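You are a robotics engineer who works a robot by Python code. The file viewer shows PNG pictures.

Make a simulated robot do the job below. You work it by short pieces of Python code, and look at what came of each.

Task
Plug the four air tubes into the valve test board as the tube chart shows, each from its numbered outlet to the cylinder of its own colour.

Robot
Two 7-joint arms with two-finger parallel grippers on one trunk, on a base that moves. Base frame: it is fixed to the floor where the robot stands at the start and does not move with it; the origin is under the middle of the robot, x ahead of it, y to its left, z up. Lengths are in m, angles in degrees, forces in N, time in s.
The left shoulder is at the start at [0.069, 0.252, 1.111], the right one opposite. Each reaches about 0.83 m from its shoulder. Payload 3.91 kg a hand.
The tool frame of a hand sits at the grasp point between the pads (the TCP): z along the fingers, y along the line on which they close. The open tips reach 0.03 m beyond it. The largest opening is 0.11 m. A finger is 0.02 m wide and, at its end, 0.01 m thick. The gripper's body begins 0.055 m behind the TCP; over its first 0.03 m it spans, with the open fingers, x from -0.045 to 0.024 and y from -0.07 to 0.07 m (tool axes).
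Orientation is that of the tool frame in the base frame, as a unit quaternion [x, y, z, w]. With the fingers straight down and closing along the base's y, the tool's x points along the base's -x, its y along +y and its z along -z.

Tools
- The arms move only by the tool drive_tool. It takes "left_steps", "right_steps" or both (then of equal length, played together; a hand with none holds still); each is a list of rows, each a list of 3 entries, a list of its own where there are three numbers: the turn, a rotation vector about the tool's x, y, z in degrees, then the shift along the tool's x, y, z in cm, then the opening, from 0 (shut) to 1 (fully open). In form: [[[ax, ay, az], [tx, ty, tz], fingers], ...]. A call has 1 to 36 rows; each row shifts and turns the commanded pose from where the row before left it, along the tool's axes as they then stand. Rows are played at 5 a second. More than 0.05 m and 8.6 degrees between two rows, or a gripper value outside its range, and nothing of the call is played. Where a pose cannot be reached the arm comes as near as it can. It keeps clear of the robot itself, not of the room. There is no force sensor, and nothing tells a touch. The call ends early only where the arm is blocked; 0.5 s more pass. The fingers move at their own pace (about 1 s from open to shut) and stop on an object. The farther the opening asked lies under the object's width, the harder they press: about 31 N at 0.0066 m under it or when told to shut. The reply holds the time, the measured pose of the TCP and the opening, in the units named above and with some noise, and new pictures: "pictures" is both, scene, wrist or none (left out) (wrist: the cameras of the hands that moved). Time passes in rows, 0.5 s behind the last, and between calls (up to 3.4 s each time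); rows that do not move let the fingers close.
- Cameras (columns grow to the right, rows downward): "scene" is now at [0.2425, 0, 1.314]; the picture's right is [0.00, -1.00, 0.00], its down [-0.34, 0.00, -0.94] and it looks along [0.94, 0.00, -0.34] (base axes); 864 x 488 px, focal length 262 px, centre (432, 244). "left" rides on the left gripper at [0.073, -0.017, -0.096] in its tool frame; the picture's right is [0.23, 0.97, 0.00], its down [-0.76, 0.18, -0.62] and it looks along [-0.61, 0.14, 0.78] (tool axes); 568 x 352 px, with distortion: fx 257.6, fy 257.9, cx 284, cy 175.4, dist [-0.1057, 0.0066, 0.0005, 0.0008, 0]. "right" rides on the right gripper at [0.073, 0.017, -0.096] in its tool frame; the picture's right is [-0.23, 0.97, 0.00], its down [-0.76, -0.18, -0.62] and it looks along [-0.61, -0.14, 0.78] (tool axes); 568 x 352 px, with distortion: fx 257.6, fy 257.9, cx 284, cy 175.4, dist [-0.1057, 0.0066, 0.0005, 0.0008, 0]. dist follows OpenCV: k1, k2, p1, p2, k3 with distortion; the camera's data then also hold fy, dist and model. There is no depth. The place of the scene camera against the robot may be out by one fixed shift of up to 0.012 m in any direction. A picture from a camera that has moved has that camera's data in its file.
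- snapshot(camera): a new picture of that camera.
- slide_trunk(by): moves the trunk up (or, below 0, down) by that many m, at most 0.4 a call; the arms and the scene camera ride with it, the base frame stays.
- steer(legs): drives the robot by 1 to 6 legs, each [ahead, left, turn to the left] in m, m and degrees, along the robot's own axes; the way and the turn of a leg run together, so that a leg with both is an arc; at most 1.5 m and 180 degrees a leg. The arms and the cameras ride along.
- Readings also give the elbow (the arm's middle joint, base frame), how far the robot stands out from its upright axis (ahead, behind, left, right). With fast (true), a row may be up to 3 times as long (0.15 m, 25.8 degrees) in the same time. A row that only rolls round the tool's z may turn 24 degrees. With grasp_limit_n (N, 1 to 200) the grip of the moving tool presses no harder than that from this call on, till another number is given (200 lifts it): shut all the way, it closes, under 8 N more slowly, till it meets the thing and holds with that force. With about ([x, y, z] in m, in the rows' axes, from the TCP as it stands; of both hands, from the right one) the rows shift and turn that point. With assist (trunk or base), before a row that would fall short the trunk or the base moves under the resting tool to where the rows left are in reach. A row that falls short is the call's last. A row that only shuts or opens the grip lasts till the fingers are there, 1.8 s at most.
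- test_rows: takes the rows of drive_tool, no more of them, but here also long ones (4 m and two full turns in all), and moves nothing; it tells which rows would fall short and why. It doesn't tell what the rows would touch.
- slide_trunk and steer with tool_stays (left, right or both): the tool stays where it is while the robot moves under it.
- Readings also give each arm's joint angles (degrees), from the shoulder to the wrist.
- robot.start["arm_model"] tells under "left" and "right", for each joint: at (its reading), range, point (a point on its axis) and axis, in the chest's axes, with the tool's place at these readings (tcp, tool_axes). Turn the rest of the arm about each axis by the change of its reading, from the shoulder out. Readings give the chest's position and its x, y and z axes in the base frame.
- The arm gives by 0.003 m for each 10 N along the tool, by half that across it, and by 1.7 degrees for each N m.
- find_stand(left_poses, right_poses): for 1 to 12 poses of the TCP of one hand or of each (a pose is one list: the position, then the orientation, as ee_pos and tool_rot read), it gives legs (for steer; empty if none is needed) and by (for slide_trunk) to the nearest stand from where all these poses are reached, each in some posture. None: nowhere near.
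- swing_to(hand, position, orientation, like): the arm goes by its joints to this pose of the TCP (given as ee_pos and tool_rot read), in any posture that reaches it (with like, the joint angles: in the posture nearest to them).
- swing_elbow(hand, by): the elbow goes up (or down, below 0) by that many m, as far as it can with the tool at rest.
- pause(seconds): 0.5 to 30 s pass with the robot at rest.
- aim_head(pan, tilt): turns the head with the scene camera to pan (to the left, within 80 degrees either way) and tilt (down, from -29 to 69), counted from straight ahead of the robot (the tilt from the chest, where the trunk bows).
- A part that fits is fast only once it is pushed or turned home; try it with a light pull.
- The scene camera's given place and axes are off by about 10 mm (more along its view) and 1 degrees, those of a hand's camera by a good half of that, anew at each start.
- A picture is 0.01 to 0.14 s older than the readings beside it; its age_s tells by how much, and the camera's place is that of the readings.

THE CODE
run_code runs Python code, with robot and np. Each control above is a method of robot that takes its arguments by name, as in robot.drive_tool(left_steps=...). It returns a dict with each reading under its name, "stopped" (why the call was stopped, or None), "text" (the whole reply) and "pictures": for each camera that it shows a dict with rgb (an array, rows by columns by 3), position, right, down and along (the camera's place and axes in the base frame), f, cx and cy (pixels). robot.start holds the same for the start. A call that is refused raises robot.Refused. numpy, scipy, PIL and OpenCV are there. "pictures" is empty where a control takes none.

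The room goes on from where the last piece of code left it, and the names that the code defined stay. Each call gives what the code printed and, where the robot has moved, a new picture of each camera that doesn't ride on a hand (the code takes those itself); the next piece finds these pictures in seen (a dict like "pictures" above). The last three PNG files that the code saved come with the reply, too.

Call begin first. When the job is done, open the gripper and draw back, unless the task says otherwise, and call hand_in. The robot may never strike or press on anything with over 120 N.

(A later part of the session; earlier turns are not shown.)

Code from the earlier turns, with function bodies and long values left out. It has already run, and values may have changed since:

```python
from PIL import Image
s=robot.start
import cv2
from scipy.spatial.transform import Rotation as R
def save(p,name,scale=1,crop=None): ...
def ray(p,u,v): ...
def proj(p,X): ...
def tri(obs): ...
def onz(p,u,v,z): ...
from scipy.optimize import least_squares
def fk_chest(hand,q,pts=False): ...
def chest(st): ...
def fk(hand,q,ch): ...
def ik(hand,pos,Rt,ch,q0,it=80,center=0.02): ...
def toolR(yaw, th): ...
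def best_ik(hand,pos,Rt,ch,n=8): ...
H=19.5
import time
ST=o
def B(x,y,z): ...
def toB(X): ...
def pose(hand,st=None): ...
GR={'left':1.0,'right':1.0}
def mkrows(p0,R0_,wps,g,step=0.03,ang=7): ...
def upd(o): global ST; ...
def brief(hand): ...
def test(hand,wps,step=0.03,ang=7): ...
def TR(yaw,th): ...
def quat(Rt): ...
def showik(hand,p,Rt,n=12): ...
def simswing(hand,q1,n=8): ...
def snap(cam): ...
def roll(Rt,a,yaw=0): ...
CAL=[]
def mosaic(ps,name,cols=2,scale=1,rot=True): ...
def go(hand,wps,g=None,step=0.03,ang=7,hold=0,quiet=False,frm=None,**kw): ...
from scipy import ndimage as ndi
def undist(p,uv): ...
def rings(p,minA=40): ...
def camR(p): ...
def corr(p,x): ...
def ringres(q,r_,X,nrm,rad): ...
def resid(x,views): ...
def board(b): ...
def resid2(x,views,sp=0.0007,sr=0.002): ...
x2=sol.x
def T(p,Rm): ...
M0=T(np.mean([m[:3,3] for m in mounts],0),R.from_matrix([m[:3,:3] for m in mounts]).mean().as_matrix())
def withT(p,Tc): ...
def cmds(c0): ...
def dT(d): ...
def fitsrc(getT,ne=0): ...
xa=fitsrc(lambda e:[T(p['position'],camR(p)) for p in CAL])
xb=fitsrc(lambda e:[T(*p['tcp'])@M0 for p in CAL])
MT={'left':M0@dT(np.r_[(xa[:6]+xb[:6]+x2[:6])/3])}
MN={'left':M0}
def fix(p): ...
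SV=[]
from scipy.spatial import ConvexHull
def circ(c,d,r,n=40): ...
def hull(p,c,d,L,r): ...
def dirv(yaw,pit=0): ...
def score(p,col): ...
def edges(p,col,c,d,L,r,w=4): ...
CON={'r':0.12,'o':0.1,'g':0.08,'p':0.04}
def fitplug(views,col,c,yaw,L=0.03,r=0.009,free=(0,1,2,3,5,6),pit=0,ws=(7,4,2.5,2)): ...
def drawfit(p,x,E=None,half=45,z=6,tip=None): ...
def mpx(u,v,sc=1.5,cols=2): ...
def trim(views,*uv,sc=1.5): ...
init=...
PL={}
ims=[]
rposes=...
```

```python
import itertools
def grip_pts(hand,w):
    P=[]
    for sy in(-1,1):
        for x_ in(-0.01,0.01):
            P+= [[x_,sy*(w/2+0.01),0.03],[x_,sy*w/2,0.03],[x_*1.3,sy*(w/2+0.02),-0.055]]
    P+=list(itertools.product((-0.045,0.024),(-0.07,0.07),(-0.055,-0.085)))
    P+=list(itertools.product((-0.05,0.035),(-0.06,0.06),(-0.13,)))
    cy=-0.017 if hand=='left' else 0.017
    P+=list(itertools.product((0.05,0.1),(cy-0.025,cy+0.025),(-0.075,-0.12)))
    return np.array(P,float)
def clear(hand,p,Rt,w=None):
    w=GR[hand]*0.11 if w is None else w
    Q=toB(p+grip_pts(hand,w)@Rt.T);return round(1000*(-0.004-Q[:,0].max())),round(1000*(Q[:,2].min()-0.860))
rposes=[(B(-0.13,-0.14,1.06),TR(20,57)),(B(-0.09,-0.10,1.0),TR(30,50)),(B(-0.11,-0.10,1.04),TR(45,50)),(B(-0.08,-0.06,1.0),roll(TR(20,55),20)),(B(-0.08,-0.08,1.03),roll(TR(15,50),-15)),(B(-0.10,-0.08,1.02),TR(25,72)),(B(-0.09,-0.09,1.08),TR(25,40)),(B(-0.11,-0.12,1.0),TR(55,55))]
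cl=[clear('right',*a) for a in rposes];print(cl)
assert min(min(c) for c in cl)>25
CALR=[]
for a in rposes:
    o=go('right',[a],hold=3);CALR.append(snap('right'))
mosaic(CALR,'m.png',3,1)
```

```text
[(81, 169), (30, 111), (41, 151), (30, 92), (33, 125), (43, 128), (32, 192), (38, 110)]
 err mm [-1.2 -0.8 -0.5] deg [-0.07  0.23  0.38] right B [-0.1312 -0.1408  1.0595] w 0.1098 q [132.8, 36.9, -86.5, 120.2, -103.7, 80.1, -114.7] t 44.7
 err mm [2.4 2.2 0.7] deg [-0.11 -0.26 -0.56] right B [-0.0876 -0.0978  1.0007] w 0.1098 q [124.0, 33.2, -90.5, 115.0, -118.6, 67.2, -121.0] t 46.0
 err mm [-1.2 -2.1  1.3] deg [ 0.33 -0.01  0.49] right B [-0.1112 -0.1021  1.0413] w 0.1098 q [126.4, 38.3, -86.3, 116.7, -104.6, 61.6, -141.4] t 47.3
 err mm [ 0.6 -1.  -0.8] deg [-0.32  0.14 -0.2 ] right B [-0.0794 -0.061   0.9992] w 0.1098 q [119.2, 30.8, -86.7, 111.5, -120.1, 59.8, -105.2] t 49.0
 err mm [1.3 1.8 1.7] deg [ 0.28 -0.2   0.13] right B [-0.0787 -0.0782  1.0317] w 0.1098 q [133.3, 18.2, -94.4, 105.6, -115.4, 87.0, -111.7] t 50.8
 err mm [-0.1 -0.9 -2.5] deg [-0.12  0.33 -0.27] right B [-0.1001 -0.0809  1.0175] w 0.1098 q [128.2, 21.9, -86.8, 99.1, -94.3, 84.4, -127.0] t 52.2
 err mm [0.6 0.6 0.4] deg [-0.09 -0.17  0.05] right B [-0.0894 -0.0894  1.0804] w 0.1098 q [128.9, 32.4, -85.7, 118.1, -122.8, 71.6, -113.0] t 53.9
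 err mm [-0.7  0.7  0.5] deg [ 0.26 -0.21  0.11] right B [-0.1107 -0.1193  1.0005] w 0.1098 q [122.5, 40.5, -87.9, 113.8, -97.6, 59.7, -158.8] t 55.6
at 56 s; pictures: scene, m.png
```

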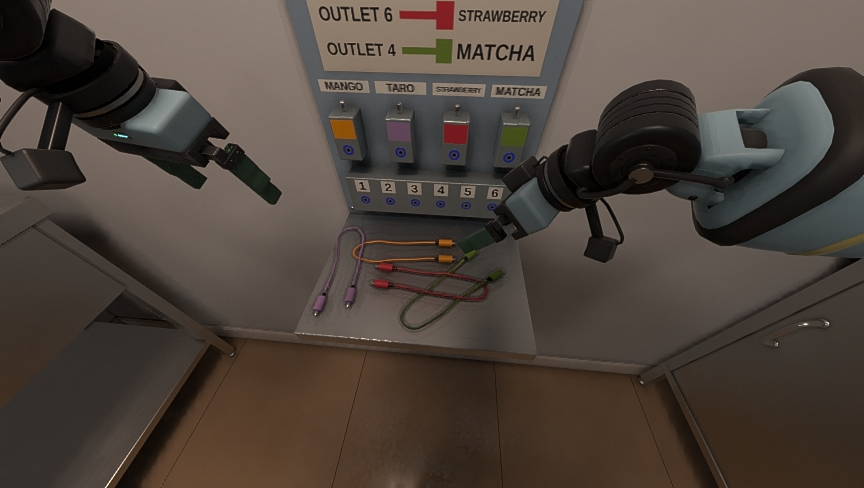

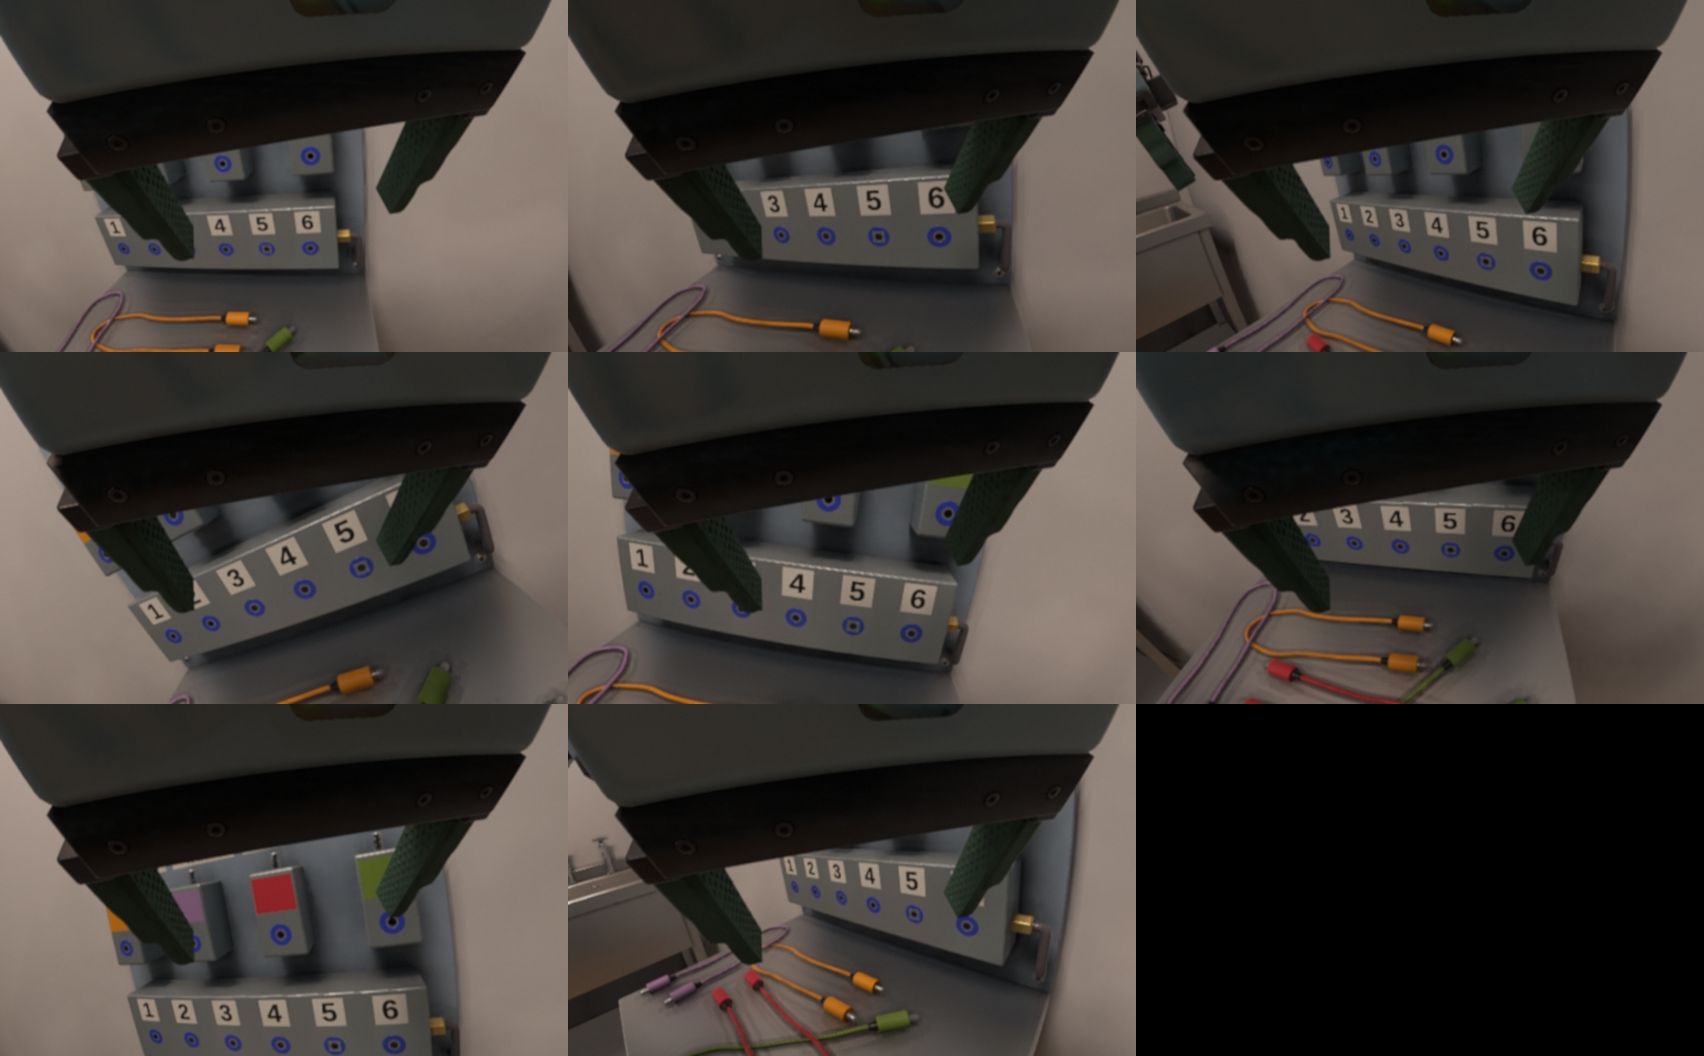

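```python
mr=[np.linalg.inv(T(*p['tcp']))@T(p['position'],camR(p)) for p in CALR]
MN['right']=T(np.mean([m[:3,3] for m in mr],0),R.from_matrix([m[:3,:3] for m in mr]).mean().as_matrix());print(MN['right'])
def nominal(sg):
    al=np.array([-0.61,0.14*sg,0.78]);rt=np.array([0.23*sg,0.97,0]);return None
MT['right']=MN['right'].copy()
PORT,_=board(xb[7:16])
def idrings(q,tol=14,minA=30):
    out=[]
    for r_ in rings(q,minA):
        d={k:np.linalg.norm(proj(q,X)[0]-r_['c']) for k,X in PORT.items()};k=min(d,key=d.get);r_['id']=k;r_['d']=d[k]
        if d[k]<tol: out.append(r_)
    return out
for p in CALR:
    p['rings']=idrings(p);print([(r_['id'],round(r_['d'])) for r_ in p['rings']])
VW=[fix(p) for p in CAL+CALR]
def resid3(x,sp=0.0004,sr=0.001):
    P,nn=board(x[14:23]);out=[]
    for j,p in enumerate(VW):
        d=x[23+6*j:29+6*j];h=p['cam'];m=x[:6] if h=='left' else x[6:12]
        q=withT(p,p['T']@dT(d)@MN[h]@dT(m))
        for r_ in p['rings']: out.append(ringres(q,r_,P[r_['id']],nn,x[12 if h=='left' else 13])/4/0.12)
        out.append(d/np.r_[[sp]*3,[sr]*3])
    return np.concatenate(out+[x[:3]/0.005,x[3:6]/0.01,x[6:9]/0.005,x[9:12]/0.01])
x0=np.r_[xb[:6],np.zeros(6),0.0095,0.0095,xb[7:16],np.zeros(6*len(VW))]
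t0=time.time();sol=least_squares(resid3,x0,x_scale=0.01,max_nfev=15);x3=sol.x;print(time.time()-t0)
print('rms',np.sqrt(np.mean(sol.fun**2))*0.48,'L',x3[:3]*1000,np.degrees(x3[3:6]),'R',x3[6:9]*1000,np.degrees(x3[9:12]),'rad',x3[12:14],'board',toB(x3[14:17]),np.degrees(x3[17]),x3[18:23])
print(np.sqrt(np.diag(np.linalg.inv(sol.jac.T@sol.jac)))[:23]*1000)
print(np.round(x3[23:].reshape(-1,6)*[1000,1000,1000,57.3,57.3,57.3],2))
MT['left']=MN['left']@dT(x3[:6]);MT['right']=MN['right']@dT(x3[6:12]);PORT,NRM=board(x3[14:23]);print(MT)
```

```text
[[-0.2273 -0.7616 -0.6068  0.0731]
 [ 0.9738 -0.1774 -0.1422  0.0169]
 [ 0.0007 -0.6232  0.782  -0.0959]
 [ 0.      0.      0.      1.    ]]
[('o4', 9), ('o6', 9), ('o2', 9), ('o1', 9), ('c3', 11), ('c4', 10)]
[('o6', 12), ('o5', 12), ('o4', 11), ('o3', 10)]
[('o6', 10), ('o5', 10), ('o4', 9), ('o3', 8), ('o2', 8), ('c2', 9), ('c3', 11)]
[('o1', 11), ('o2', 12), ('o3', 12), ('o4', 12), ('o5', 13)]
[('o6', 10), ('o5', 10), ('o4', 11), ('o2', 11), ('o1', 10)]
[('o6', 10), ('o4', 10), ('o3', 10), ('o2', 10)]
[('o3', 11), ('o2', 11), ('o1', 10), ('c1', 11), ('c3', 13)]
[('o6', 9), ('o4', 8), ('o3', 7), ('o2', 7)]
5.9636311531066895
rms 0.1861679989346939 L [-4.3155  1.7746  3.2139] [ 0.1805 -0.2084 -0.1259] R [ 5.6862  6.0021 -0.5928] [-0.0739  0.0887  0.2929] rad [0.0095 0.0096] board [-0.0043 -0.003   0.9356] 19.9484469608472 [ 0.05    0.0901  0.1051 -0.0005  0.    ]
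[0.482  0.5543 0.4644 1.1378 1.4352 0.5396 0.5196 0.5681 0.4901 1.1764 1.5523 0.7204 0.0196 0.0221 0.4461 0.4218 0.5827 1.4665 0.0923 0.1708 0.1958
 0.1437 0.0442]
[[-0.06  0.21  0.69  0.04 -0.05 -0.07]
 [ 0.48 -1.07  0.1   0.02  0.03  0.  ]
 [ 0.1  -0.11 -0.08 -0.02  0.01  0.01]
 [-0.47 -0.53  0.07 -0.01 -0.01  0.01]
 [ 0.19  0.66 -0.02 -0.01  0.03 -0.07]
 [-0.48  0.28 -0.5   0.01 -0.    0.08]
 [ 0.74  0.35 -0.05  0.01  0.05 -0.04]
 [-0.03  0.04  0.03 -0.05 -0.01  0.04]
 [-0.36  0.21 -0.24 -0.01 -0.01  0.05]
 [-0.13 -0.07  0.01  0.   -0.03 -0.02]
 [-0.13  0.41  0.2  -0.04 -0.05  0.05]
 [-0.47 -0.87 -0.43  0.04 -0.02 -0.01]
 [ 0.29  0.07  0.55  0.02  0.03 -0.03]
 [-0.45  0.02  0.12 -0.01 -0.03  0.01]
 [ 0.19 -0.48  0.25  0.05  0.01  0.03]
 [-0.3   0.6   0.13 -0.02 -0.03  0.03]
 [ 0.13  0.72 -0.73 -0.08 -0.01 -0.02]
 [ 0.7  -0.44 -0.13  0.03  0.1  -0.06]]
{'left': array([[ 0.2266, -0.7638, -0.6044,  0.0677],
       [ 0.974 ,  0.1803,  0.1373, -0.0206],
       [ 0.0041, -0.6198,  0.7848, -0.094 ],
       [ 0.    ,  0.    ,  0.    ,  1.    ]]), 'right': array([[-0.2302, -0.7597, -0.6082,  0.0676],
       [ 0.9731, -0.1821, -0.1409,  0.0214],
       [-0.0037, -0.6242,  0.7812, -0.1001],
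       [ 0.    ,  0.    ,  0.    ,  1.    ]])}
at 56 s; pictures: none, as the robot has not moved
```

```python
dH=19.85-H;H=19.85;n_=np.array([np.cos(np.radians(H)),np.sin(np.radians(H)),0]);l_=np.array([-n_[1],n_[0],0]);C=np.r_[x3[14:16],0]
for k in PL: PL[k][3]-=dH
bb=x3[14:23].copy();bb[3]=np.radians(H);bb[4]=0.05;bb[5]=0.09;bb[6]=0.105;bb[7]=-0.0002;PORT,NRM=board(bb)
for k in PORT: print(k,toB(PORT[k]))
def clear(hand,p,Rt,w=None):
    w=GR[hand]*0.11 if w is None else w
    Q=toB(p+grip_pts(hand,w)@Rt.T);return round(1000*(-Q[:,0].max())),round(1000*(Q[:,2].min()-0.860))
o=go('right',[(B(-0.2,-0.25,1.1),TR(55,55)),(B(-0.27,-0.33,1.12),TR(45,60))])
q=np.array(ST['right_joint angles']);q1=q.copy();q1[4]+=180;q1[5]*=-1;q1[6]+=180;print(q1)
simswing('right',q1)
```

```text
o1 [-0.      0.125   0.9356]
o2 [0.     0.075  0.9356]
o3 [0.     0.025  0.9356]
o4 [-0.     -0.025   0.9356]
o5 [-0.     -0.075   0.9356]
o6 [ 0.     -0.125   0.9356]
c1 [-0.0002  0.135   1.0406]
c2 [-0.0002  0.045   1.0406]
c3 [-0.0002 -0.045   1.0406]
c4 [-0.0002 -0.135   1.0406]
 err mm [-0.9 -1.6  3. ] deg [-0.32  0.18 -0.19] right B [-0.2709 -0.3316  1.123 ] w 0.1098 q [135.2, 82.9, -69.1, 135.7, -66.6, 84.7, -166.8] t 58.4
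[135.2  82.9 -69.1 135.7 113.4 -84.7  13.2]
0.0 tcp [-0.2701 -0.3318  1.1243] wrist [-0.3368 -0.3986  1.2892] elbow [-0.4999 -0.6218  1.1518]
0.12 tcp [-0.3023 -0.2522  1.1731] wrist [-0.3368 -0.3986  1.2891] elbow [-0.4999 -0.6218  1.1518]
0.25 tcp [-0.3179 -0.213   1.2532] wrist [-0.3368 -0.3986  1.2891] elbow [-0.4999 -0.6218  1.1518]
0.38 tcp [-0.2981 -0.217   1.3293] wrist [-0.3368 -0.3986  1.2891] elbow [-0.4999 -0.6218  1.1518]
0.5 tcp [-0.2478 -0.2491  1.3654] wrist [-0.3368 -0.3985  1.2891] elbow [-0.4999 -0.6218  1.1518]
0.62 tcp [-0.1932 -0.2867  1.3435] wrist [-0.3368 -0.3985  1.2891] elbow [-0.4999 -0.6218  1.1518]
0.75 tcp [-0.1682 -0.3126  1.2734] wrist [-0.3369 -0.3985  1.2891] elbow [-0.4999 -0.6218  1.1518]
0.88 tcp [-0.1947 -0.3237  1.1877] wrist [-0.3369 -0.3985  1.2891] elbow [-0.4999 -0.6218  1.1518]
1.0 tcp [-0.2701 -0.3318  1.1243] wrist [-0.3369 -0.3985  1.2891] elbow [-0.4999 -0.6218  1.1518]
at 58 s; pictures: scene
```

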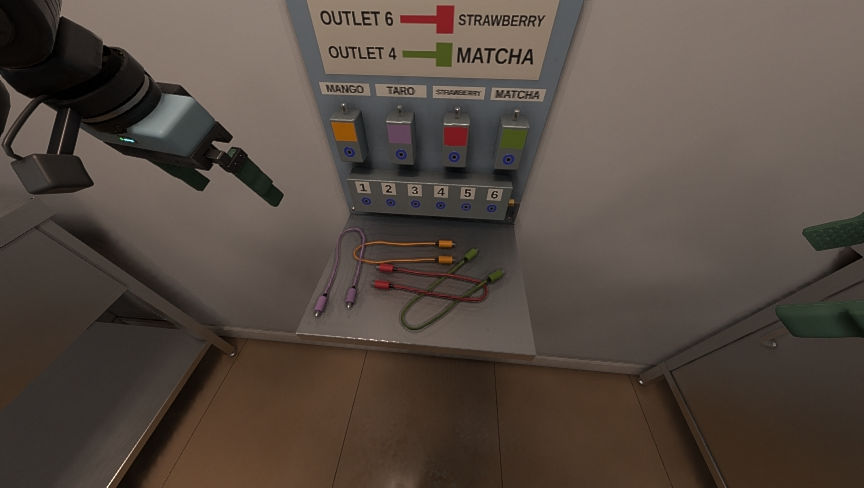

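```python
o=go('right',[(B(-0.22,-0.36,1.1),TR(55,30))])
q=np.array(ST['right_joint angles']);q1=q.copy();q1[4]+=180;q1[5]*=-1;q1[6]+=180;print(q1)
simswing('right',q1)
```

```text
STOP? None ['right hand out of reach, approached as far as the arm can: row 3 (row 3: joint 6, 7 at its end (1 is at the shoulder); short by 0.006 m and 3.0 degrees)']
 err mm [-26.2  14.3  10.8] deg [-13.22   5.24  -4.98] right B [-0.2462 -0.3457  1.1108] w 0.1098 q [65.9, 42.6, 17.9, 134.6, -83.8, 115.0, -172.5] t 61.8
[  65.9   42.6   17.9  134.6   96.2 -115.     7.5]
0.0 tcp [-0.2465 -0.3442  1.1106] wrist [-0.3323 -0.4499  1.2431] elbow [-0.395  -0.5268  0.9507]
0.12 tcp [-0.2922 -0.2716  1.1913] wrist [-0.3323 -0.4499  1.2431] elbow [-0.395  -0.5268  0.9507]
0.25 tcp [-0.3484 -0.2673  1.293 ] wrist [-0.3323 -0.4499  1.243 ] elbow [-0.395  -0.5268  0.9507]
0.38 tcp [-0.3601 -0.3231  1.3817] wrist [-0.3323 -0.4499  1.243 ] elbow [-0.395  -0.5268  0.9507]
0.5 tcp [-0.3075 -0.3904  1.4217] wrist [-0.3323 -0.4498  1.243 ] elbow [-0.395  -0.5268  0.9507]
0.62 tcp [-0.2219 -0.4191  1.3945] wrist [-0.3323 -0.4498  1.243 ] elbow [-0.395  -0.5268  0.9507]
0.75 tcp [-0.1629 -0.3962  1.3102] wrist [-0.3324 -0.4498  1.243 ] elbow [-0.395  -0.5268  0.9507]
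0.88 tcp [-0.1735 -0.3541  1.2023] wrist [-0.3324 -0.4498  1.243 ] elbow [-0.395  -0.5268  0.9507]
1.0 tcp [-0.2466 -0.3441  1.1106] wrist [-0.3324 -0.4499  1.2431] elbow [-0.395  -0.5268  0.9507]
at 62 s; pictures: scene
```

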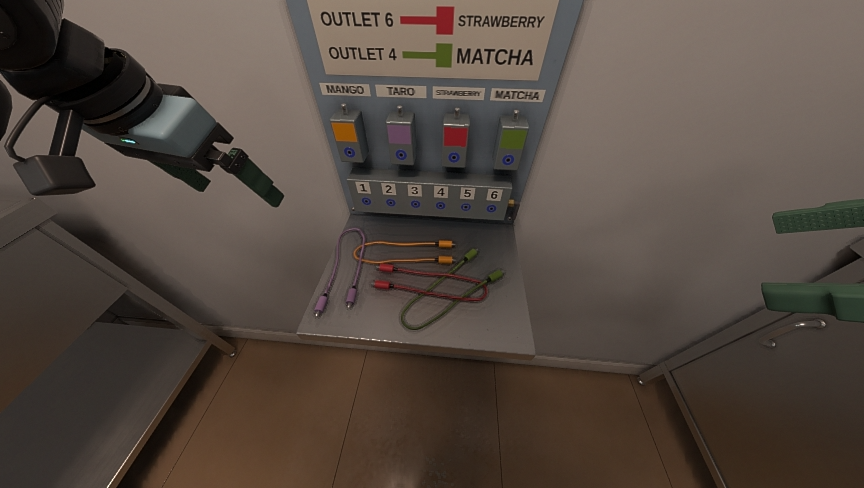

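```python
def go(hand,wps,g=None,step=0.03,ang=7,hold=0,quiet=False,chk=True,**kw):
    if g is not None: GR[hand]=g
    p0,R0_=pose(hand)
    rows=mkrows(p0,R0_,wps,GR[hand],step,ang)+[[[0,0,0],[0,0,0],float(GR[hand])]]*hold
    for i in range(0,len(rows),36):
        if chk:
            t=robot.test_rows(**{hand+'_steps':rows[i:i+36]})['text']
            if 'every row is in reach' not in t: raise RuntimeError(t)
        o=upd(robot.drive_tool(**{hand+'_steps':rows[i:i+36]},**kw))
        extra=[ln for ln in o['text'].split('\n') if ln.split(':')[0] not in s and 'joints allow' not in ln]
        if o['stopped'] or extra:
            print('STOP?',o['stopped'],extra);brief(hand)
            raise RuntimeError('stopped')
    p,Rt=pose(hand)
    if not quiet:
        print(' err mm',np.round(1000*(toB(p)-toB(wps[-1][0])),1),'deg',np.round(np.degrees(R.from_matrix(Rt@wps[-1][1].T).as_rotvec()),2),end=' ');brief(hand)
    return o
def simpath(hand,qs,n=4):
    for a_,b_ in zip(qs[:-1],qs[1:]):
        for a in np.linspace(0,1,n+1):
            p,Rt,P,_=fk(hand,np.array(a_)+(np.array(b_)-np.array(a_))*a,chest(ST));print(round(a,2),'tcp',toB(p),'wrist',toB(P[5]),'elbow',toB(P[3]))
def swingq(hand,q):
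    p,Rt,_,_=fk(hand,q,chest(ST));o=upd(robot.swing_to(hand=hand,position=p.tolist(),orientation=quat(Rt),like=[float(v) for v in q]));print(o['stopped'],end=' ');brief(hand)
qobs,e,m,_=ik('right',B(-0.16,-0.28,1.08),TR(60,55),chest(ST),[125,60,-80,115,90,-70,10]);print(qobs,e,m)
qs=[ST['right_joint angles'],[85,70,-25,110,-60,50,-130],[100,80,-50,105,30,-20,-50],qobs]
simpath('right',qs)
```

```text
[114.3972  66.5188 -64.1718 119.6016 103.7392 -75.3126  -5.7911] 3.1206382746970413e-16 24.39837383821782
0.0 tcp [-0.2465 -0.3442  1.1106] wrist [-0.3323 -0.4499  1.2431] elbow [-0.395  -0.5268  0.9507]
0.25 tcp [-0.2231 -0.3132  1.142 ] wrist [-0.2977 -0.4446  1.2571] elbow [-0.3977 -0.55    0.9848]
0.5 tcp [-0.1954 -0.2964  1.1702] wrist [-0.2657 -0.4467  1.2627] elbow [-0.4071 -0.5705  1.0177]
0.75 tcp [-0.1582 -0.3009  1.196 ] wrist [-0.2381 -0.4607  1.2606] elbow [-0.4228 -0.588   1.0485]
1.0 tcp [-0.1129 -0.3346  1.2186] wrist [-0.218  -0.4892  1.2525] elbow [-0.4444 -0.6027  1.076 ]
0.0 tcp [-0.1129 -0.3346  1.2186] wrist [-0.218  -0.4892  1.2525] elbow [-0.4444 -0.6027  1.076 ]
0.25 tcp [-0.1107 -0.3382  1.2785] wrist [-0.2138 -0.495   1.2494] elbow [-0.4519 -0.6069  1.0879]
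0.5 tcp [-0.0876 -0.38    1.3192] wrist [-0.211  -0.5038  1.245 ] elbow [-0.4608 -0.6108  1.0985]
0.75 tcp [-0.0528 -0.445   1.3195] wrist [-0.21   -0.5155  1.2394] elbow [-0.471  -0.6144  1.1077]
1.0 tcp [-0.0259 -0.511   1.2727] wrist [-0.2107 -0.5297  1.2327] elbow [-0.4823 -0.6177  1.1152]
0.0 tcp [-0.0259 -0.511   1.2727] wrist [-0.2107 -0.5297  1.2327] elbow [-0.4823 -0.6177  1.1152]
0.25 tcp [-0.017  -0.4652  1.2234] wrist [-0.205  -0.4906  1.2321] elbow [-0.463  -0.6123  1.114 ]
0.5 tcp [-0.0328 -0.4013  1.1668] wrist [-0.2038 -0.4512  1.2329] elbow [-0.4438 -0.6057  1.1152]
0.75 tcp [-0.0815 -0.3334  1.1154] wrist [-0.207  -0.4122  1.2342] elbow [-0.4249 -0.598   1.1188]
1.0 tcp [-0.16 -0.28  1.08] wrist [-0.2145 -0.3743  1.2356] elbow [-0.4066 -0.5891  1.1248]
at 62 s; pictures: none, as the robot has not moved
```

```python
qobs,e,m,_=ik('right',B(-0.2,-0.32,1.08),TR(60,55),chest(ST),[125,60,-80,115,90,-70,10]);print(qobs,e,m)
qs=[ST['right_joint angles'],[80,85,-25,115,-60,50,-130],[100,105,-50,112,30,-20,-50],qobs]
simpath('right',qs)
```

```text
[112.4491  77.1848 -61.3065 125.0029 109.1591 -75.1354 -10.5457] 1.6484805675968768e-16 18.997127029438545
0.0 tcp [-0.2465 -0.3442  1.1106] wrist [-0.3323 -0.4499  1.2431] elbow [-0.395  -0.5268  0.9507]
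0.25 tcp [-0.2284 -0.3232  1.1349] wrist [-0.3061 -0.4446  1.2586] elbow [-0.4122 -0.5633  0.9941]
0.5 tcp [-0.2056 -0.3173  1.1532] wrist [-0.2829 -0.4509  1.2638] elbow [-0.4385 -0.5921  1.0376]
0.75 tcp [-0.1749 -0.3348  1.1692] wrist [-0.2664 -0.4733  1.2615] elbow [-0.4732 -0.6125  1.0794]
1.0 tcp [-0.1411 -0.3844  1.1856] wrist [-0.2621 -0.5133  1.2551] elbow [-0.5153 -0.624   1.1176]
0.0 tcp [-0.1411 -0.3844  1.1856] wrist [-0.2621 -0.5133  1.2551] elbow [-0.5153 -0.624   1.1176]
0.25 tcp [-0.1434 -0.3913  1.2543] wrist [-0.2733 -0.5297  1.2615] elbow [-0.5378 -0.6262  1.1349]
0.5 tcp [-0.1374 -0.4436  1.3112] wrist [-0.2883 -0.5497  1.2657] elbow [-0.5632 -0.6263  1.148 ]
0.75 tcp [-0.1339 -0.5307  1.3328] wrist [-0.3073 -0.5724  1.2674] elbow [-0.5907 -0.6242  1.1565]
1.0 tcp [-0.1473 -0.6269  1.306 ] wrist [-0.3305 -0.5969  1.2659] elbow [-0.6196 -0.62    1.1601]
0.0 tcp [-0.1473 -0.6269  1.306 ] wrist [-0.3305 -0.5969  1.2659] elbow [-0.6196 -0.62    1.1601]
0.25 tcp [-0.1123 -0.5799  1.2425] wrist [-0.3007 -0.5578  1.2519] elbow [-0.5823 -0.6258  1.1453]
0.5 tcp [-0.1011 -0.5002  1.1734] wrist [-0.2774 -0.5131  1.2429] elbow [-0.5434 -0.6265  1.1347]
0.75 tcp [-0.1299 -0.4041  1.1153] wrist [-0.2618 -0.4646  1.2378] elbow [-0.5037 -0.6221  1.1283]
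1.0 tcp [-0.2  -0.32  1.08] wrist [-0.2545 -0.4143  1.2356] elbow [-0.4643 -0.6127  1.1264]
at 62 s; pictures: none, as the robot has not moved
```

```python
for q in qs[1:]: swingq('right',q)
o=go('left',[(B(-0.10,0.06,0.97),TR(0,60))],g=0.13,hold=3)
a=(B(-0.13,-0.07,0.99),TR(75,52));print(clear('right',*a))
o=go('right',[(B(-0.15,-0.16,1.0),TR(70,52)),a],hold=3)
pr=fix(snap('right'));pl=fix(snap('left'));mosaic([pr,pl],'m.png',1,2.2)
```

```text
None right B [-0.1405 -0.3853  1.1851] w 0.1098 q [71.3, 83.5, -15.9, 115.2, -61.7, 51.3, -128.9] t 64.1
None right B [-0.1478 -0.6283  1.3115] w 0.1098 q [92.7, 106.8, -41.8, 111.2, 30.5, -19.2, -47.7] t 67.0
None right B [-0.1955 -0.3205  1.0631] w 0.1098 q [103.6, 75.9, -53.1, 124.9, 107.2, -76.8, -10.1] t 69.7
 err mm [-1.4  1.2  0.3] deg [ 0.24 -0.2  -0.12] left B [-0.1014  0.0612  0.9703] w 0.0139 q [113.6, 32.3, -80.1, 116.6, 59.1, -94.3, 80.8] t 72.0
(60, 100)
 err mm [-1.6  0.3  3.1] deg [ 0.11 -0.14 -0.18] right B [-0.1316 -0.0697  0.9931] w 0.1098 q [103.9, 33.1, -66.2, 111.0, 84.1, -70.7, -1.2] t 74.6
at 75 s; pictures: scene, m.png
```

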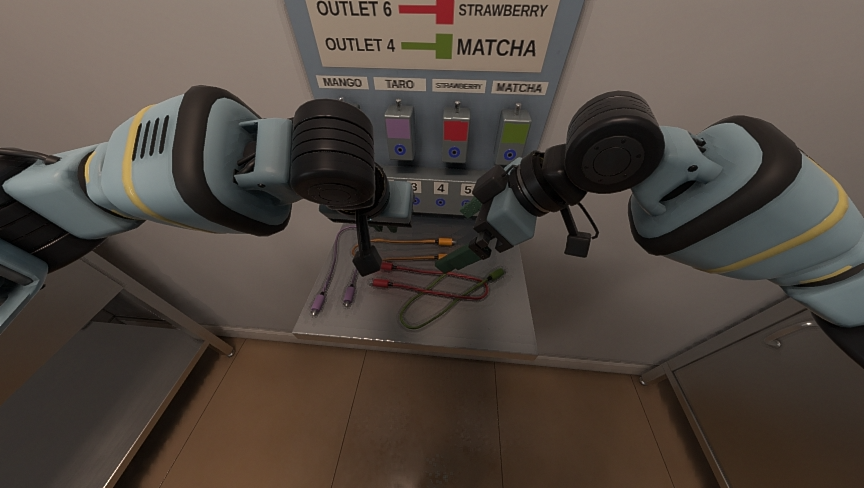

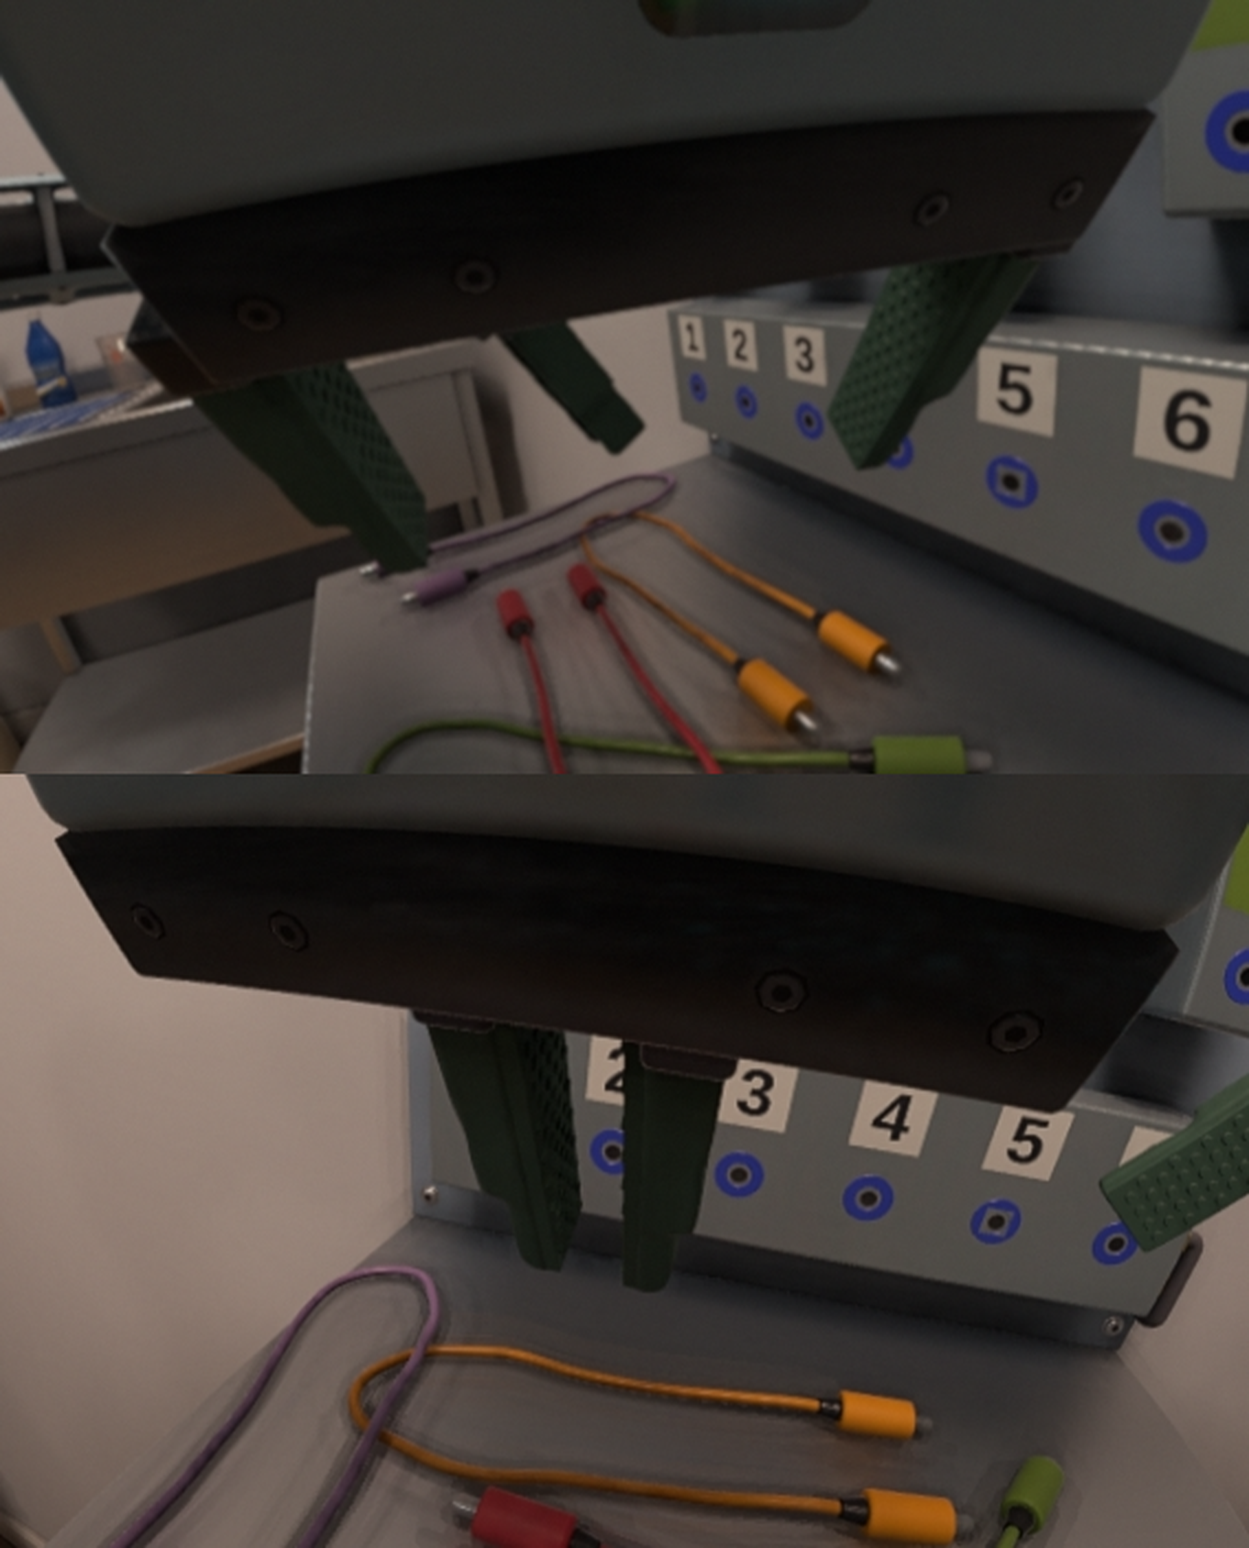

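```python
def ontool(p,Tt,u,v,y):
    o,d=ray(p,u,v);Ti=np.linalg.inv(Tt);o=Ti[:3,:3]@o+Ti[:3,3];d=Ti[:3,:3]@d;return o+d*(y-o[1])/d[1]
def rect_tool(p,Tt,y,xr=(-0.04,0.04),zr=(-0.04,0.05),k=8000):
    xs=np.arange(xr[0],xr[1],1/k);zs=np.arange(zr[0],zr[1],1/k);X,Z=np.meshgrid(xs,zs)
    P=np.stack([X.ravel(),np.full(X.size,y),Z.ravel()],1)@Tt[:3,:3].T+Tt[:3,3];uv=proj(p,P).reshape(*X.shape,2).astype(np.float32)
    im=cv2.remap(p['rgb'],uv[...,0],uv[...,1],cv2.INTER_CUBIC);im=(255*(im/255.)**0.6).astype(np.uint8).copy()
    for g in np.arange(-0.1,0.1,0.01):
        c=(255,0,0) if abs(g)<1e-6 else (255,255,255)
        cv2.line(im,(int((g-xr[0])*k),0),(int((g-xr[0])*k),im.shape[0]),c,1);cv2.line(im,(0,int((g-zr[0])*k)),(im.shape[1],int((g-zr[0])*k)),c,1)
    return im
a=rect_tool(pr,pl['T'],-0.009);b=rect_tool(pl,pr['T'],-0.055)
Image.fromarray(np.hstack([a,b])).save('m.png')
for uv in [(557,1270),(581,1210),(624,1285)]:
    i,u,v=mpx(*uv,sc=2.2,cols=1);print(ontool(pl,pl['T'],u,v,0.007))
```

```text
[0.0131 0.007  0.0205]
[-0.0061  0.007   0.0244]
[-0.0564  0.007   0.1668]
at 75 s; pictures: m.png
```

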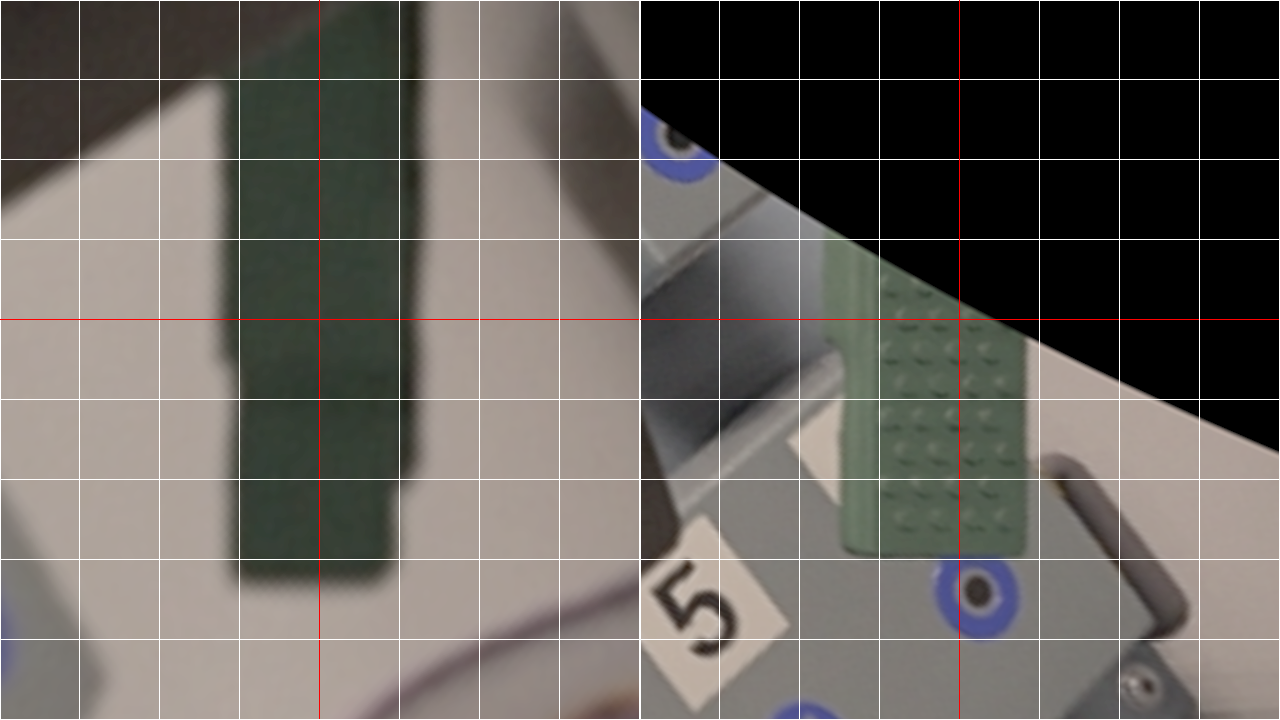

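```python
def ontoolx(p,Tt,u,v,x_):
    o,d=ray(p,u,v);Ti=np.linalg.inv(Tt);o=Ti[:3,:3]@o+Ti[:3,3];d=Ti[:3,:3]@d;return o+d*(x_-o[0])/d[0]
for uv in [(140,972),(57,838),(1060,1110),(1177,957)]:
    i,u,v=mpx(*uv,sc=2.2,cols=1);print('rail',ontoolx(pl,pl['T'],u,v,0.024))
RPARK=(B(-0.17,-0.28,1.05),TR(60,55))
o=go('right',[RPARK])
o=go('left',[(B(-0.13,0.15,1.03),TR(-10,60)),(B(-0.19,0.27,1.06),TR(-35,60))],g=0.35)
def grasp_pose(c,yaw,th=60,gap=0.0035,low=0.0015,L=0.026,zs=0.860):
    Rt=TR(yaw,th);d=dirv(yaw);fc=Rt@[-0.01,0,0.03];lc=Rt@[0.01,0,0.03]
    p=np.array(c)+d*(L/2-gap-fc@d);p[2]=zs+low-lc[2];return p,Rt
gp=grasp_pose(PL['p2'][:3],PL['p2'][3]);print(toB(gp[0]))
qp,e,m,_=ik('left',gp[0]+[0,0,0.1],gp[1],chest(ST),[126,26,-116,89,-53,84,56]);print(qp,e,m)
qs=[ST['left_joint angles'],[100,100,-50,112,30,-20,-20],[115,85,-70,112,-60,50,-30],qp]
simpath('left',qs)
```

```text
rail [ 0.024   0.0526 -0.0577]
rail [ 0.024   0.053  -0.0757]
rail [ 0.024  -0.0536 -0.0577]
rail [ 0.024  -0.0538 -0.0748]
 err mm [ 1.8 -0.3  0.3] deg [0.37 0.19 0.27] right B [-0.1682 -0.2803  1.0503] w 0.1098 q [103.0, 66.7, -53.2, 123.0, 100.3, -76.8, -4.8] t 76.7
 err mm [-0.6 -2.2 -0.5] deg [ 0.06 -0.18  0.18] left B [-0.1906  0.2678  1.0595] w 0.0389 q [119.3, 80.5, -65.8, 129.8, 97.2, -79.6, 16.9] t 78.9
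[-0.1636  0.1174  0.8925]
[ 133.1688   32.914  -101.6299   90.231   -52.0039  100.6759   62.2266] 1.3836364811087108e-16 14.32408941303926
0.0 tcp [-0.1912  0.2671  1.0596] wrist [-0.2695  0.3215  1.224 ] elbow [-0.4684  0.533   1.1193]
0.25 tcp [-0.1243  0.328   1.1015] wrist [-0.2648  0.3652  1.2239] elbow [-0.496   0.5391  1.1166]
0.5 tcp [-0.0893  0.4009  1.1581] wrist [-0.2668  0.4093  1.2252] elbow [-0.5239  0.5427  1.1186]
0.75 tcp [-0.086   0.4645  1.2195] wrist [-0.2753  0.4524  1.2293] elbow [-0.5512  0.5437  1.1254]
1.0 tcp [-0.1034  0.505   1.2734] wrist [-0.2896  0.4928  1.2376] elbow [-0.577   0.542   1.1367]
0.0 tcp [-0.1034  0.505   1.2734] wrist [-0.2896  0.4928  1.2376] elbow [-0.577   0.542   1.1367]
0.25 tcp [-0.0962  0.4319  1.2804] wrist [-0.2707  0.4806  1.2232] elbow [-0.557   0.5436  1.1266]
0.5 tcp [-0.0997  0.3568  1.2458] wrist [-0.252   0.4649  1.2111] elbow [-0.5359  0.5435  1.1193]
0.75 tcp [-0.1071  0.3069  1.1769] wrist [-0.2341  0.4462  1.2014] elbow [-0.5143  0.5418  1.1147]
1.0 tcp [-0.1118  0.3003  1.0966] wrist [-0.2173  0.4249  1.1938] elbow [-0.4925  0.5386  1.1129]
0.0 tcp [-0.1118  0.3003  1.0966] wrist [-0.2173  0.4249  1.1938] elbow [-0.4925  0.5386  1.1129]
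0.25 tcp [-0.11    0.2338  1.051 ] wrist [-0.1578  0.3663  1.1786] elbow [-0.4196  0.5162  1.1138]
0.5 tcp [-0.124   0.1781  1.0173] wrist [-0.1117  0.2922  1.1688] elbow [-0.3544  0.4779  1.1257]
0.75 tcp [-0.1447  0.1398  0.997 ] wrist [-0.0821  0.2094  1.1623] elbow [-0.3013  0.426   1.1462]
1.0 tcp [-0.1636  0.1174  0.9925] wrist [-0.0688  0.1247  1.157 ] elbow [-0.2637  0.3635  1.1721]
at 79 s; pictures: scene
```

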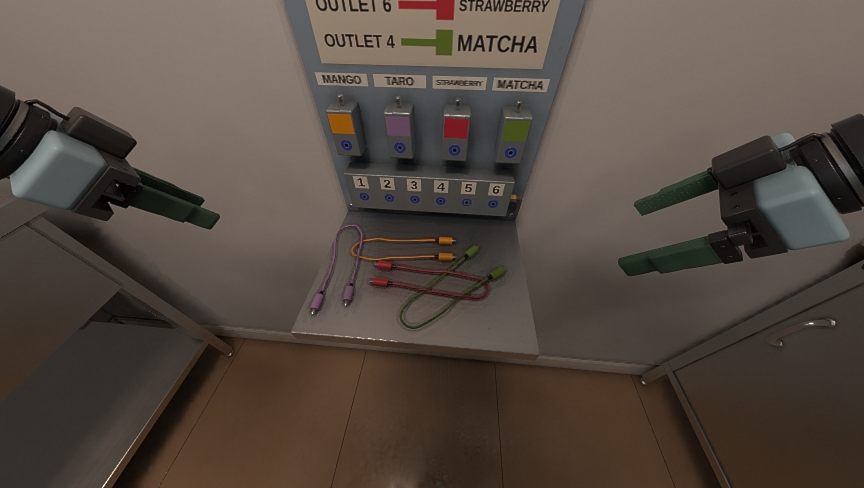

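```python
qp,e,m,_=ik('left',B(-0.20,0.125,1.0),TR(184,72),chest(ST),qp);print(qp,e,m)
for q in qs[1:3]+[qp]: swingq('left',q)
gp=grasp_pose(PL['p2'][:3],PL['p2'][3],th=63)
a=(gp[0]+[0,0,0.035]-0.01*n_,gp[1]);print(clear('left',*a),clear('left',*gp))
o=go('left',[a],hold=3)
pl=fix(snap('left'));x,res,E=fitplug([pl],'p',PL['p2'][:3],PL['p2'][3],0.026,0.0069,free=(0,1,3));print(toB(x[:3]),x[3:],res,toB(PL['p2'][:3]))
mosaic([pl],'l.png',1,2);Image.fromarray(drawfit(pl,x,E[0])).save('z.png')
```

```text
[133.7286  40.5128 -95.4716 107.7677 -61.2046  96.1226  72.2939] 3.7979927008047876e-16 18.87735727697573
None left B [-0.1039  0.5049  1.2743] w 0.0389 q [97.4, 100.5, -48.6, 112.2, 27.2, -19.4, -17.1] t 81.3
None left B [-0.1132  0.3005  1.1039] w 0.0389 q [99.2, 84.6, -54.4, 112.3, -61.5, 50.3, -29.4] t 84.4
None left B [-0.2     0.1261  1.0119] w 0.0389 q [131.7, 40.7, -92.9, 107.9, -62.3, 97.5, 73.2] t 87.2
(31, 36) (21, 1)
 err mm [-0.5  0.1 -0.7] deg [-0.07  0.32 -0.01] left B [-0.1752  0.1174  0.9271] w 0.0389 q [121.3, 35.2, -97.5, 95.4, -63.5, 95.7, 64.9] t 88.5
[-0.1792  0.1167  0.8673] [184.0779   0.       0.026    0.0069] 0.28536085627195007 [-0.1777  0.1164  0.8673]
at 89 s; pictures: scene, l.png, z.png
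```

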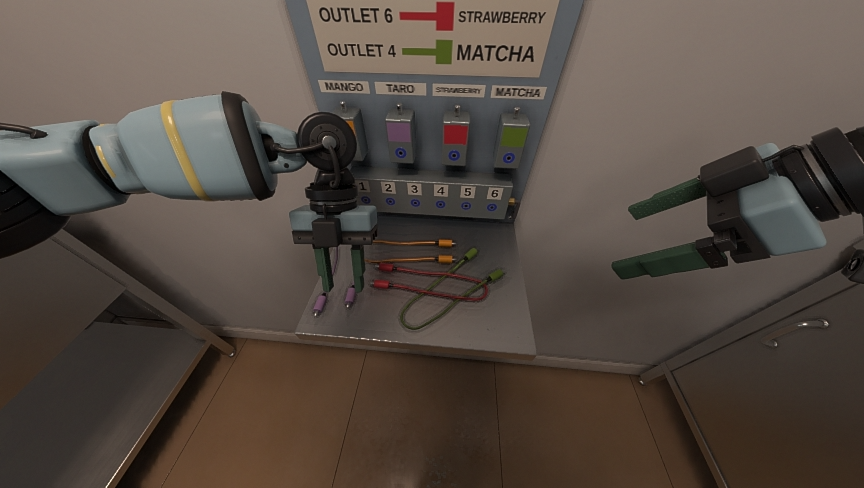

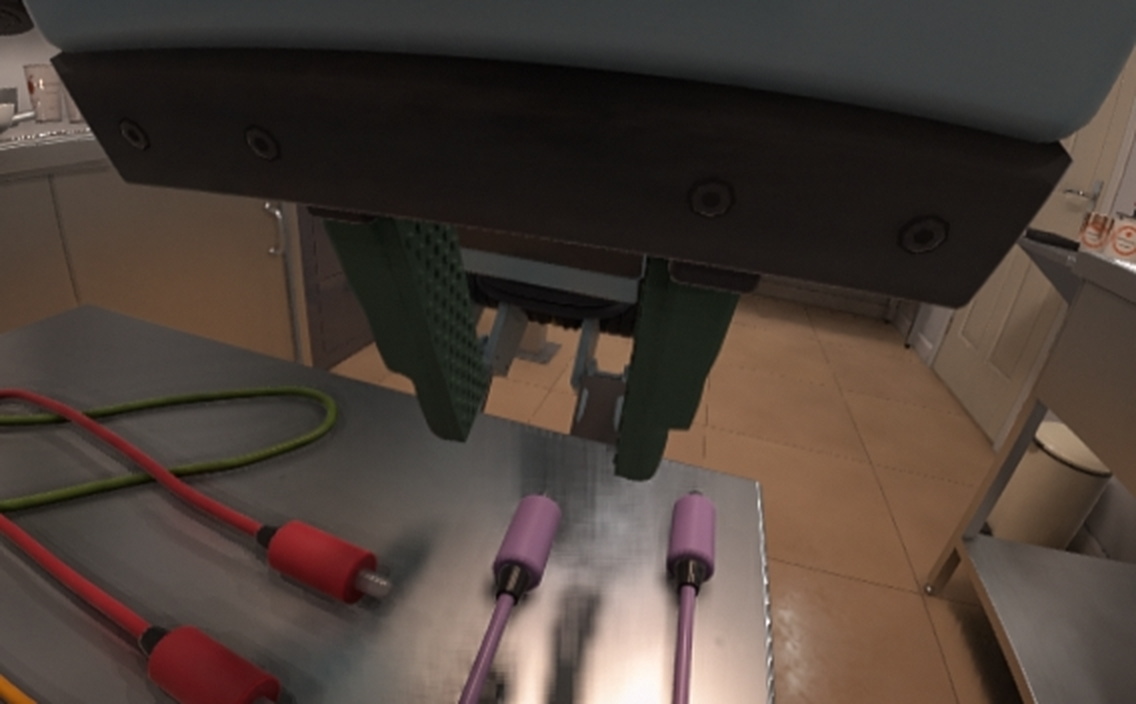

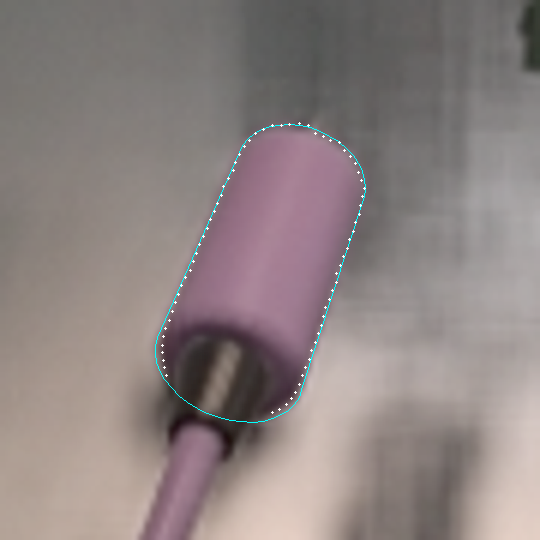

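```python
CH=[0.0015,0.0004]
def hull(p,c,d,L,r):
    a,b=CH if r>0.005 else (0,0.0015)
    P=proj(p,np.vstack([circ(c-d*L/2,d,r-a),circ(c-d*(L/2-0.3*a),d,r-0.3*a),circ(c-d*(L/2-a),d,r),circ(c+d*(L/2-b),d,r),circ(c+d*L/2,d,r-b)]));h=ConvexHull(P);return P[h.vertices],h.equations
PRE=pl
for ch in ([0.001,0.0004],[0.0015,0.0004],[0.002,0.0004],[0.0015,0.001]):
    CH=ch;x,res,E=fitplug([SV[0],SV[2],SV[3],PRE],'p',PL['p2'][:3],PL['p2'][3],0.026,0.0069);print(ch,toB(x[:3]),x[3:],res)
    x,res,E=fitplug([SV[3]],'p',PL['p2'][:3],PL['p2'][3],0.026,0.0069,free=(0,1,3,5,6));print('   ',toB(x[:3]),x[3:],res)
    x,res,E=fitplug([PRE],'p',PL['p2'][:3],PL['p2'][3],0.026,0.0069,free=(0,1,3,5,6));print('   ',toB(x[:3]),x[3:],res)
CH=[0.0015,0.0004]
c=B(-0.1784,0.1165,0.867);gp=grasp_pose(c,184.3,th=63)
o=go('left',[(gp[0]+[0,0,0.008],gp[1])],g=0.3,step=0.015,hold=2)
o=go('left',[(gp[0]+[0,0,0.0005],gp[1])],step=0.005,hold=2)
pl=fix(snap('left'));x,res,E=fitplug([pl],'p',c,184.3,0.026,0.0068,free=(0,1,2,3));print(toB(x[:3]),x[3:],res)
print('in tool',(np.linalg.inv(pl['T'])@np.r_[x[:3],1])[:3],'wanted',gp[1].T@(c-gp[0]))
mosaic([pl],'l.png',1,2);Image.fromarray(drawfit(pl,x,E[0])).save('z.png')
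```

```text
[0.001, 0.0004] [-0.1776  0.1165  0.8671] [184.3397   0.       0.0264   0.0069] 0.3338384361680937
    [-0.1775  0.1164  0.8673] [184.4647   0.       0.0264   0.0069] 0.15033319622773433
    [-0.1794  0.1167  0.8673] [184.0869   0.       0.0264   0.0067] 0.1155669374618924
[0.0015, 0.0004] [-0.1775  0.1165  0.8671] [184.2993   0.       0.0266   0.0069] 0.31186319058730305
    [-0.1774  0.1164  0.8673] [184.5853   0.       0.0265   0.0069] 0.1340689899548354
    [-0.1793  0.1167  0.8673] [184.0046   0.       0.0268   0.0067] 0.11100178297795082
[0.002, 0.0004] [-0.1774  0.1165  0.8671] [184.2222   0.       0.0268   0.0069] 0.31686096614453163
    [-0.1773  0.1164  0.8673] [184.4929   0.       0.0267   0.0069] 0.14147145445446085
    [-0.179   0.1167  0.8673] [184.0707   0.       0.0272   0.0067] 0.118430588327044
[0.0015, 0.001] [-0.1776  0.1165  0.8671] [184.2986   0.       0.0267   0.0069] 0.3291178929293892
    [-0.1775  0.1164  0.8673] [184.481    0.       0.0266   0.0069] 0.14272429109354334
    [-0.1796  0.1167  0.8673] [184.0107   0.       0.0274   0.0067] 0.10851460599155871
 err mm [1.1 0.4 0.5] deg [0.   0.11 0.19] left B [-0.1643  0.1178  0.9013] w 0.033 q [120.4, 34.2, -98.3, 93.2, -65.2, 94.7, 63.3] t 89.6
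 err mm [-1.  -1.1  1.6] deg [ 0.25 -0.35 -0.21] left B [-0.1664  0.1164  0.8949] w 0.033 q [119.8, 34.3, -98.6, 93.6, -66.2, 93.9, 63.0] t 90.6
[-0.1768  0.1166  0.8705] [184.1513   0.       0.026    0.0068] 0.1914637830865047
in tool [ 0.001  -0.0008  0.0268] wanted [0.0001 0.     0.0289]
at 91 s; pictures: scene, l.png, z.png
```

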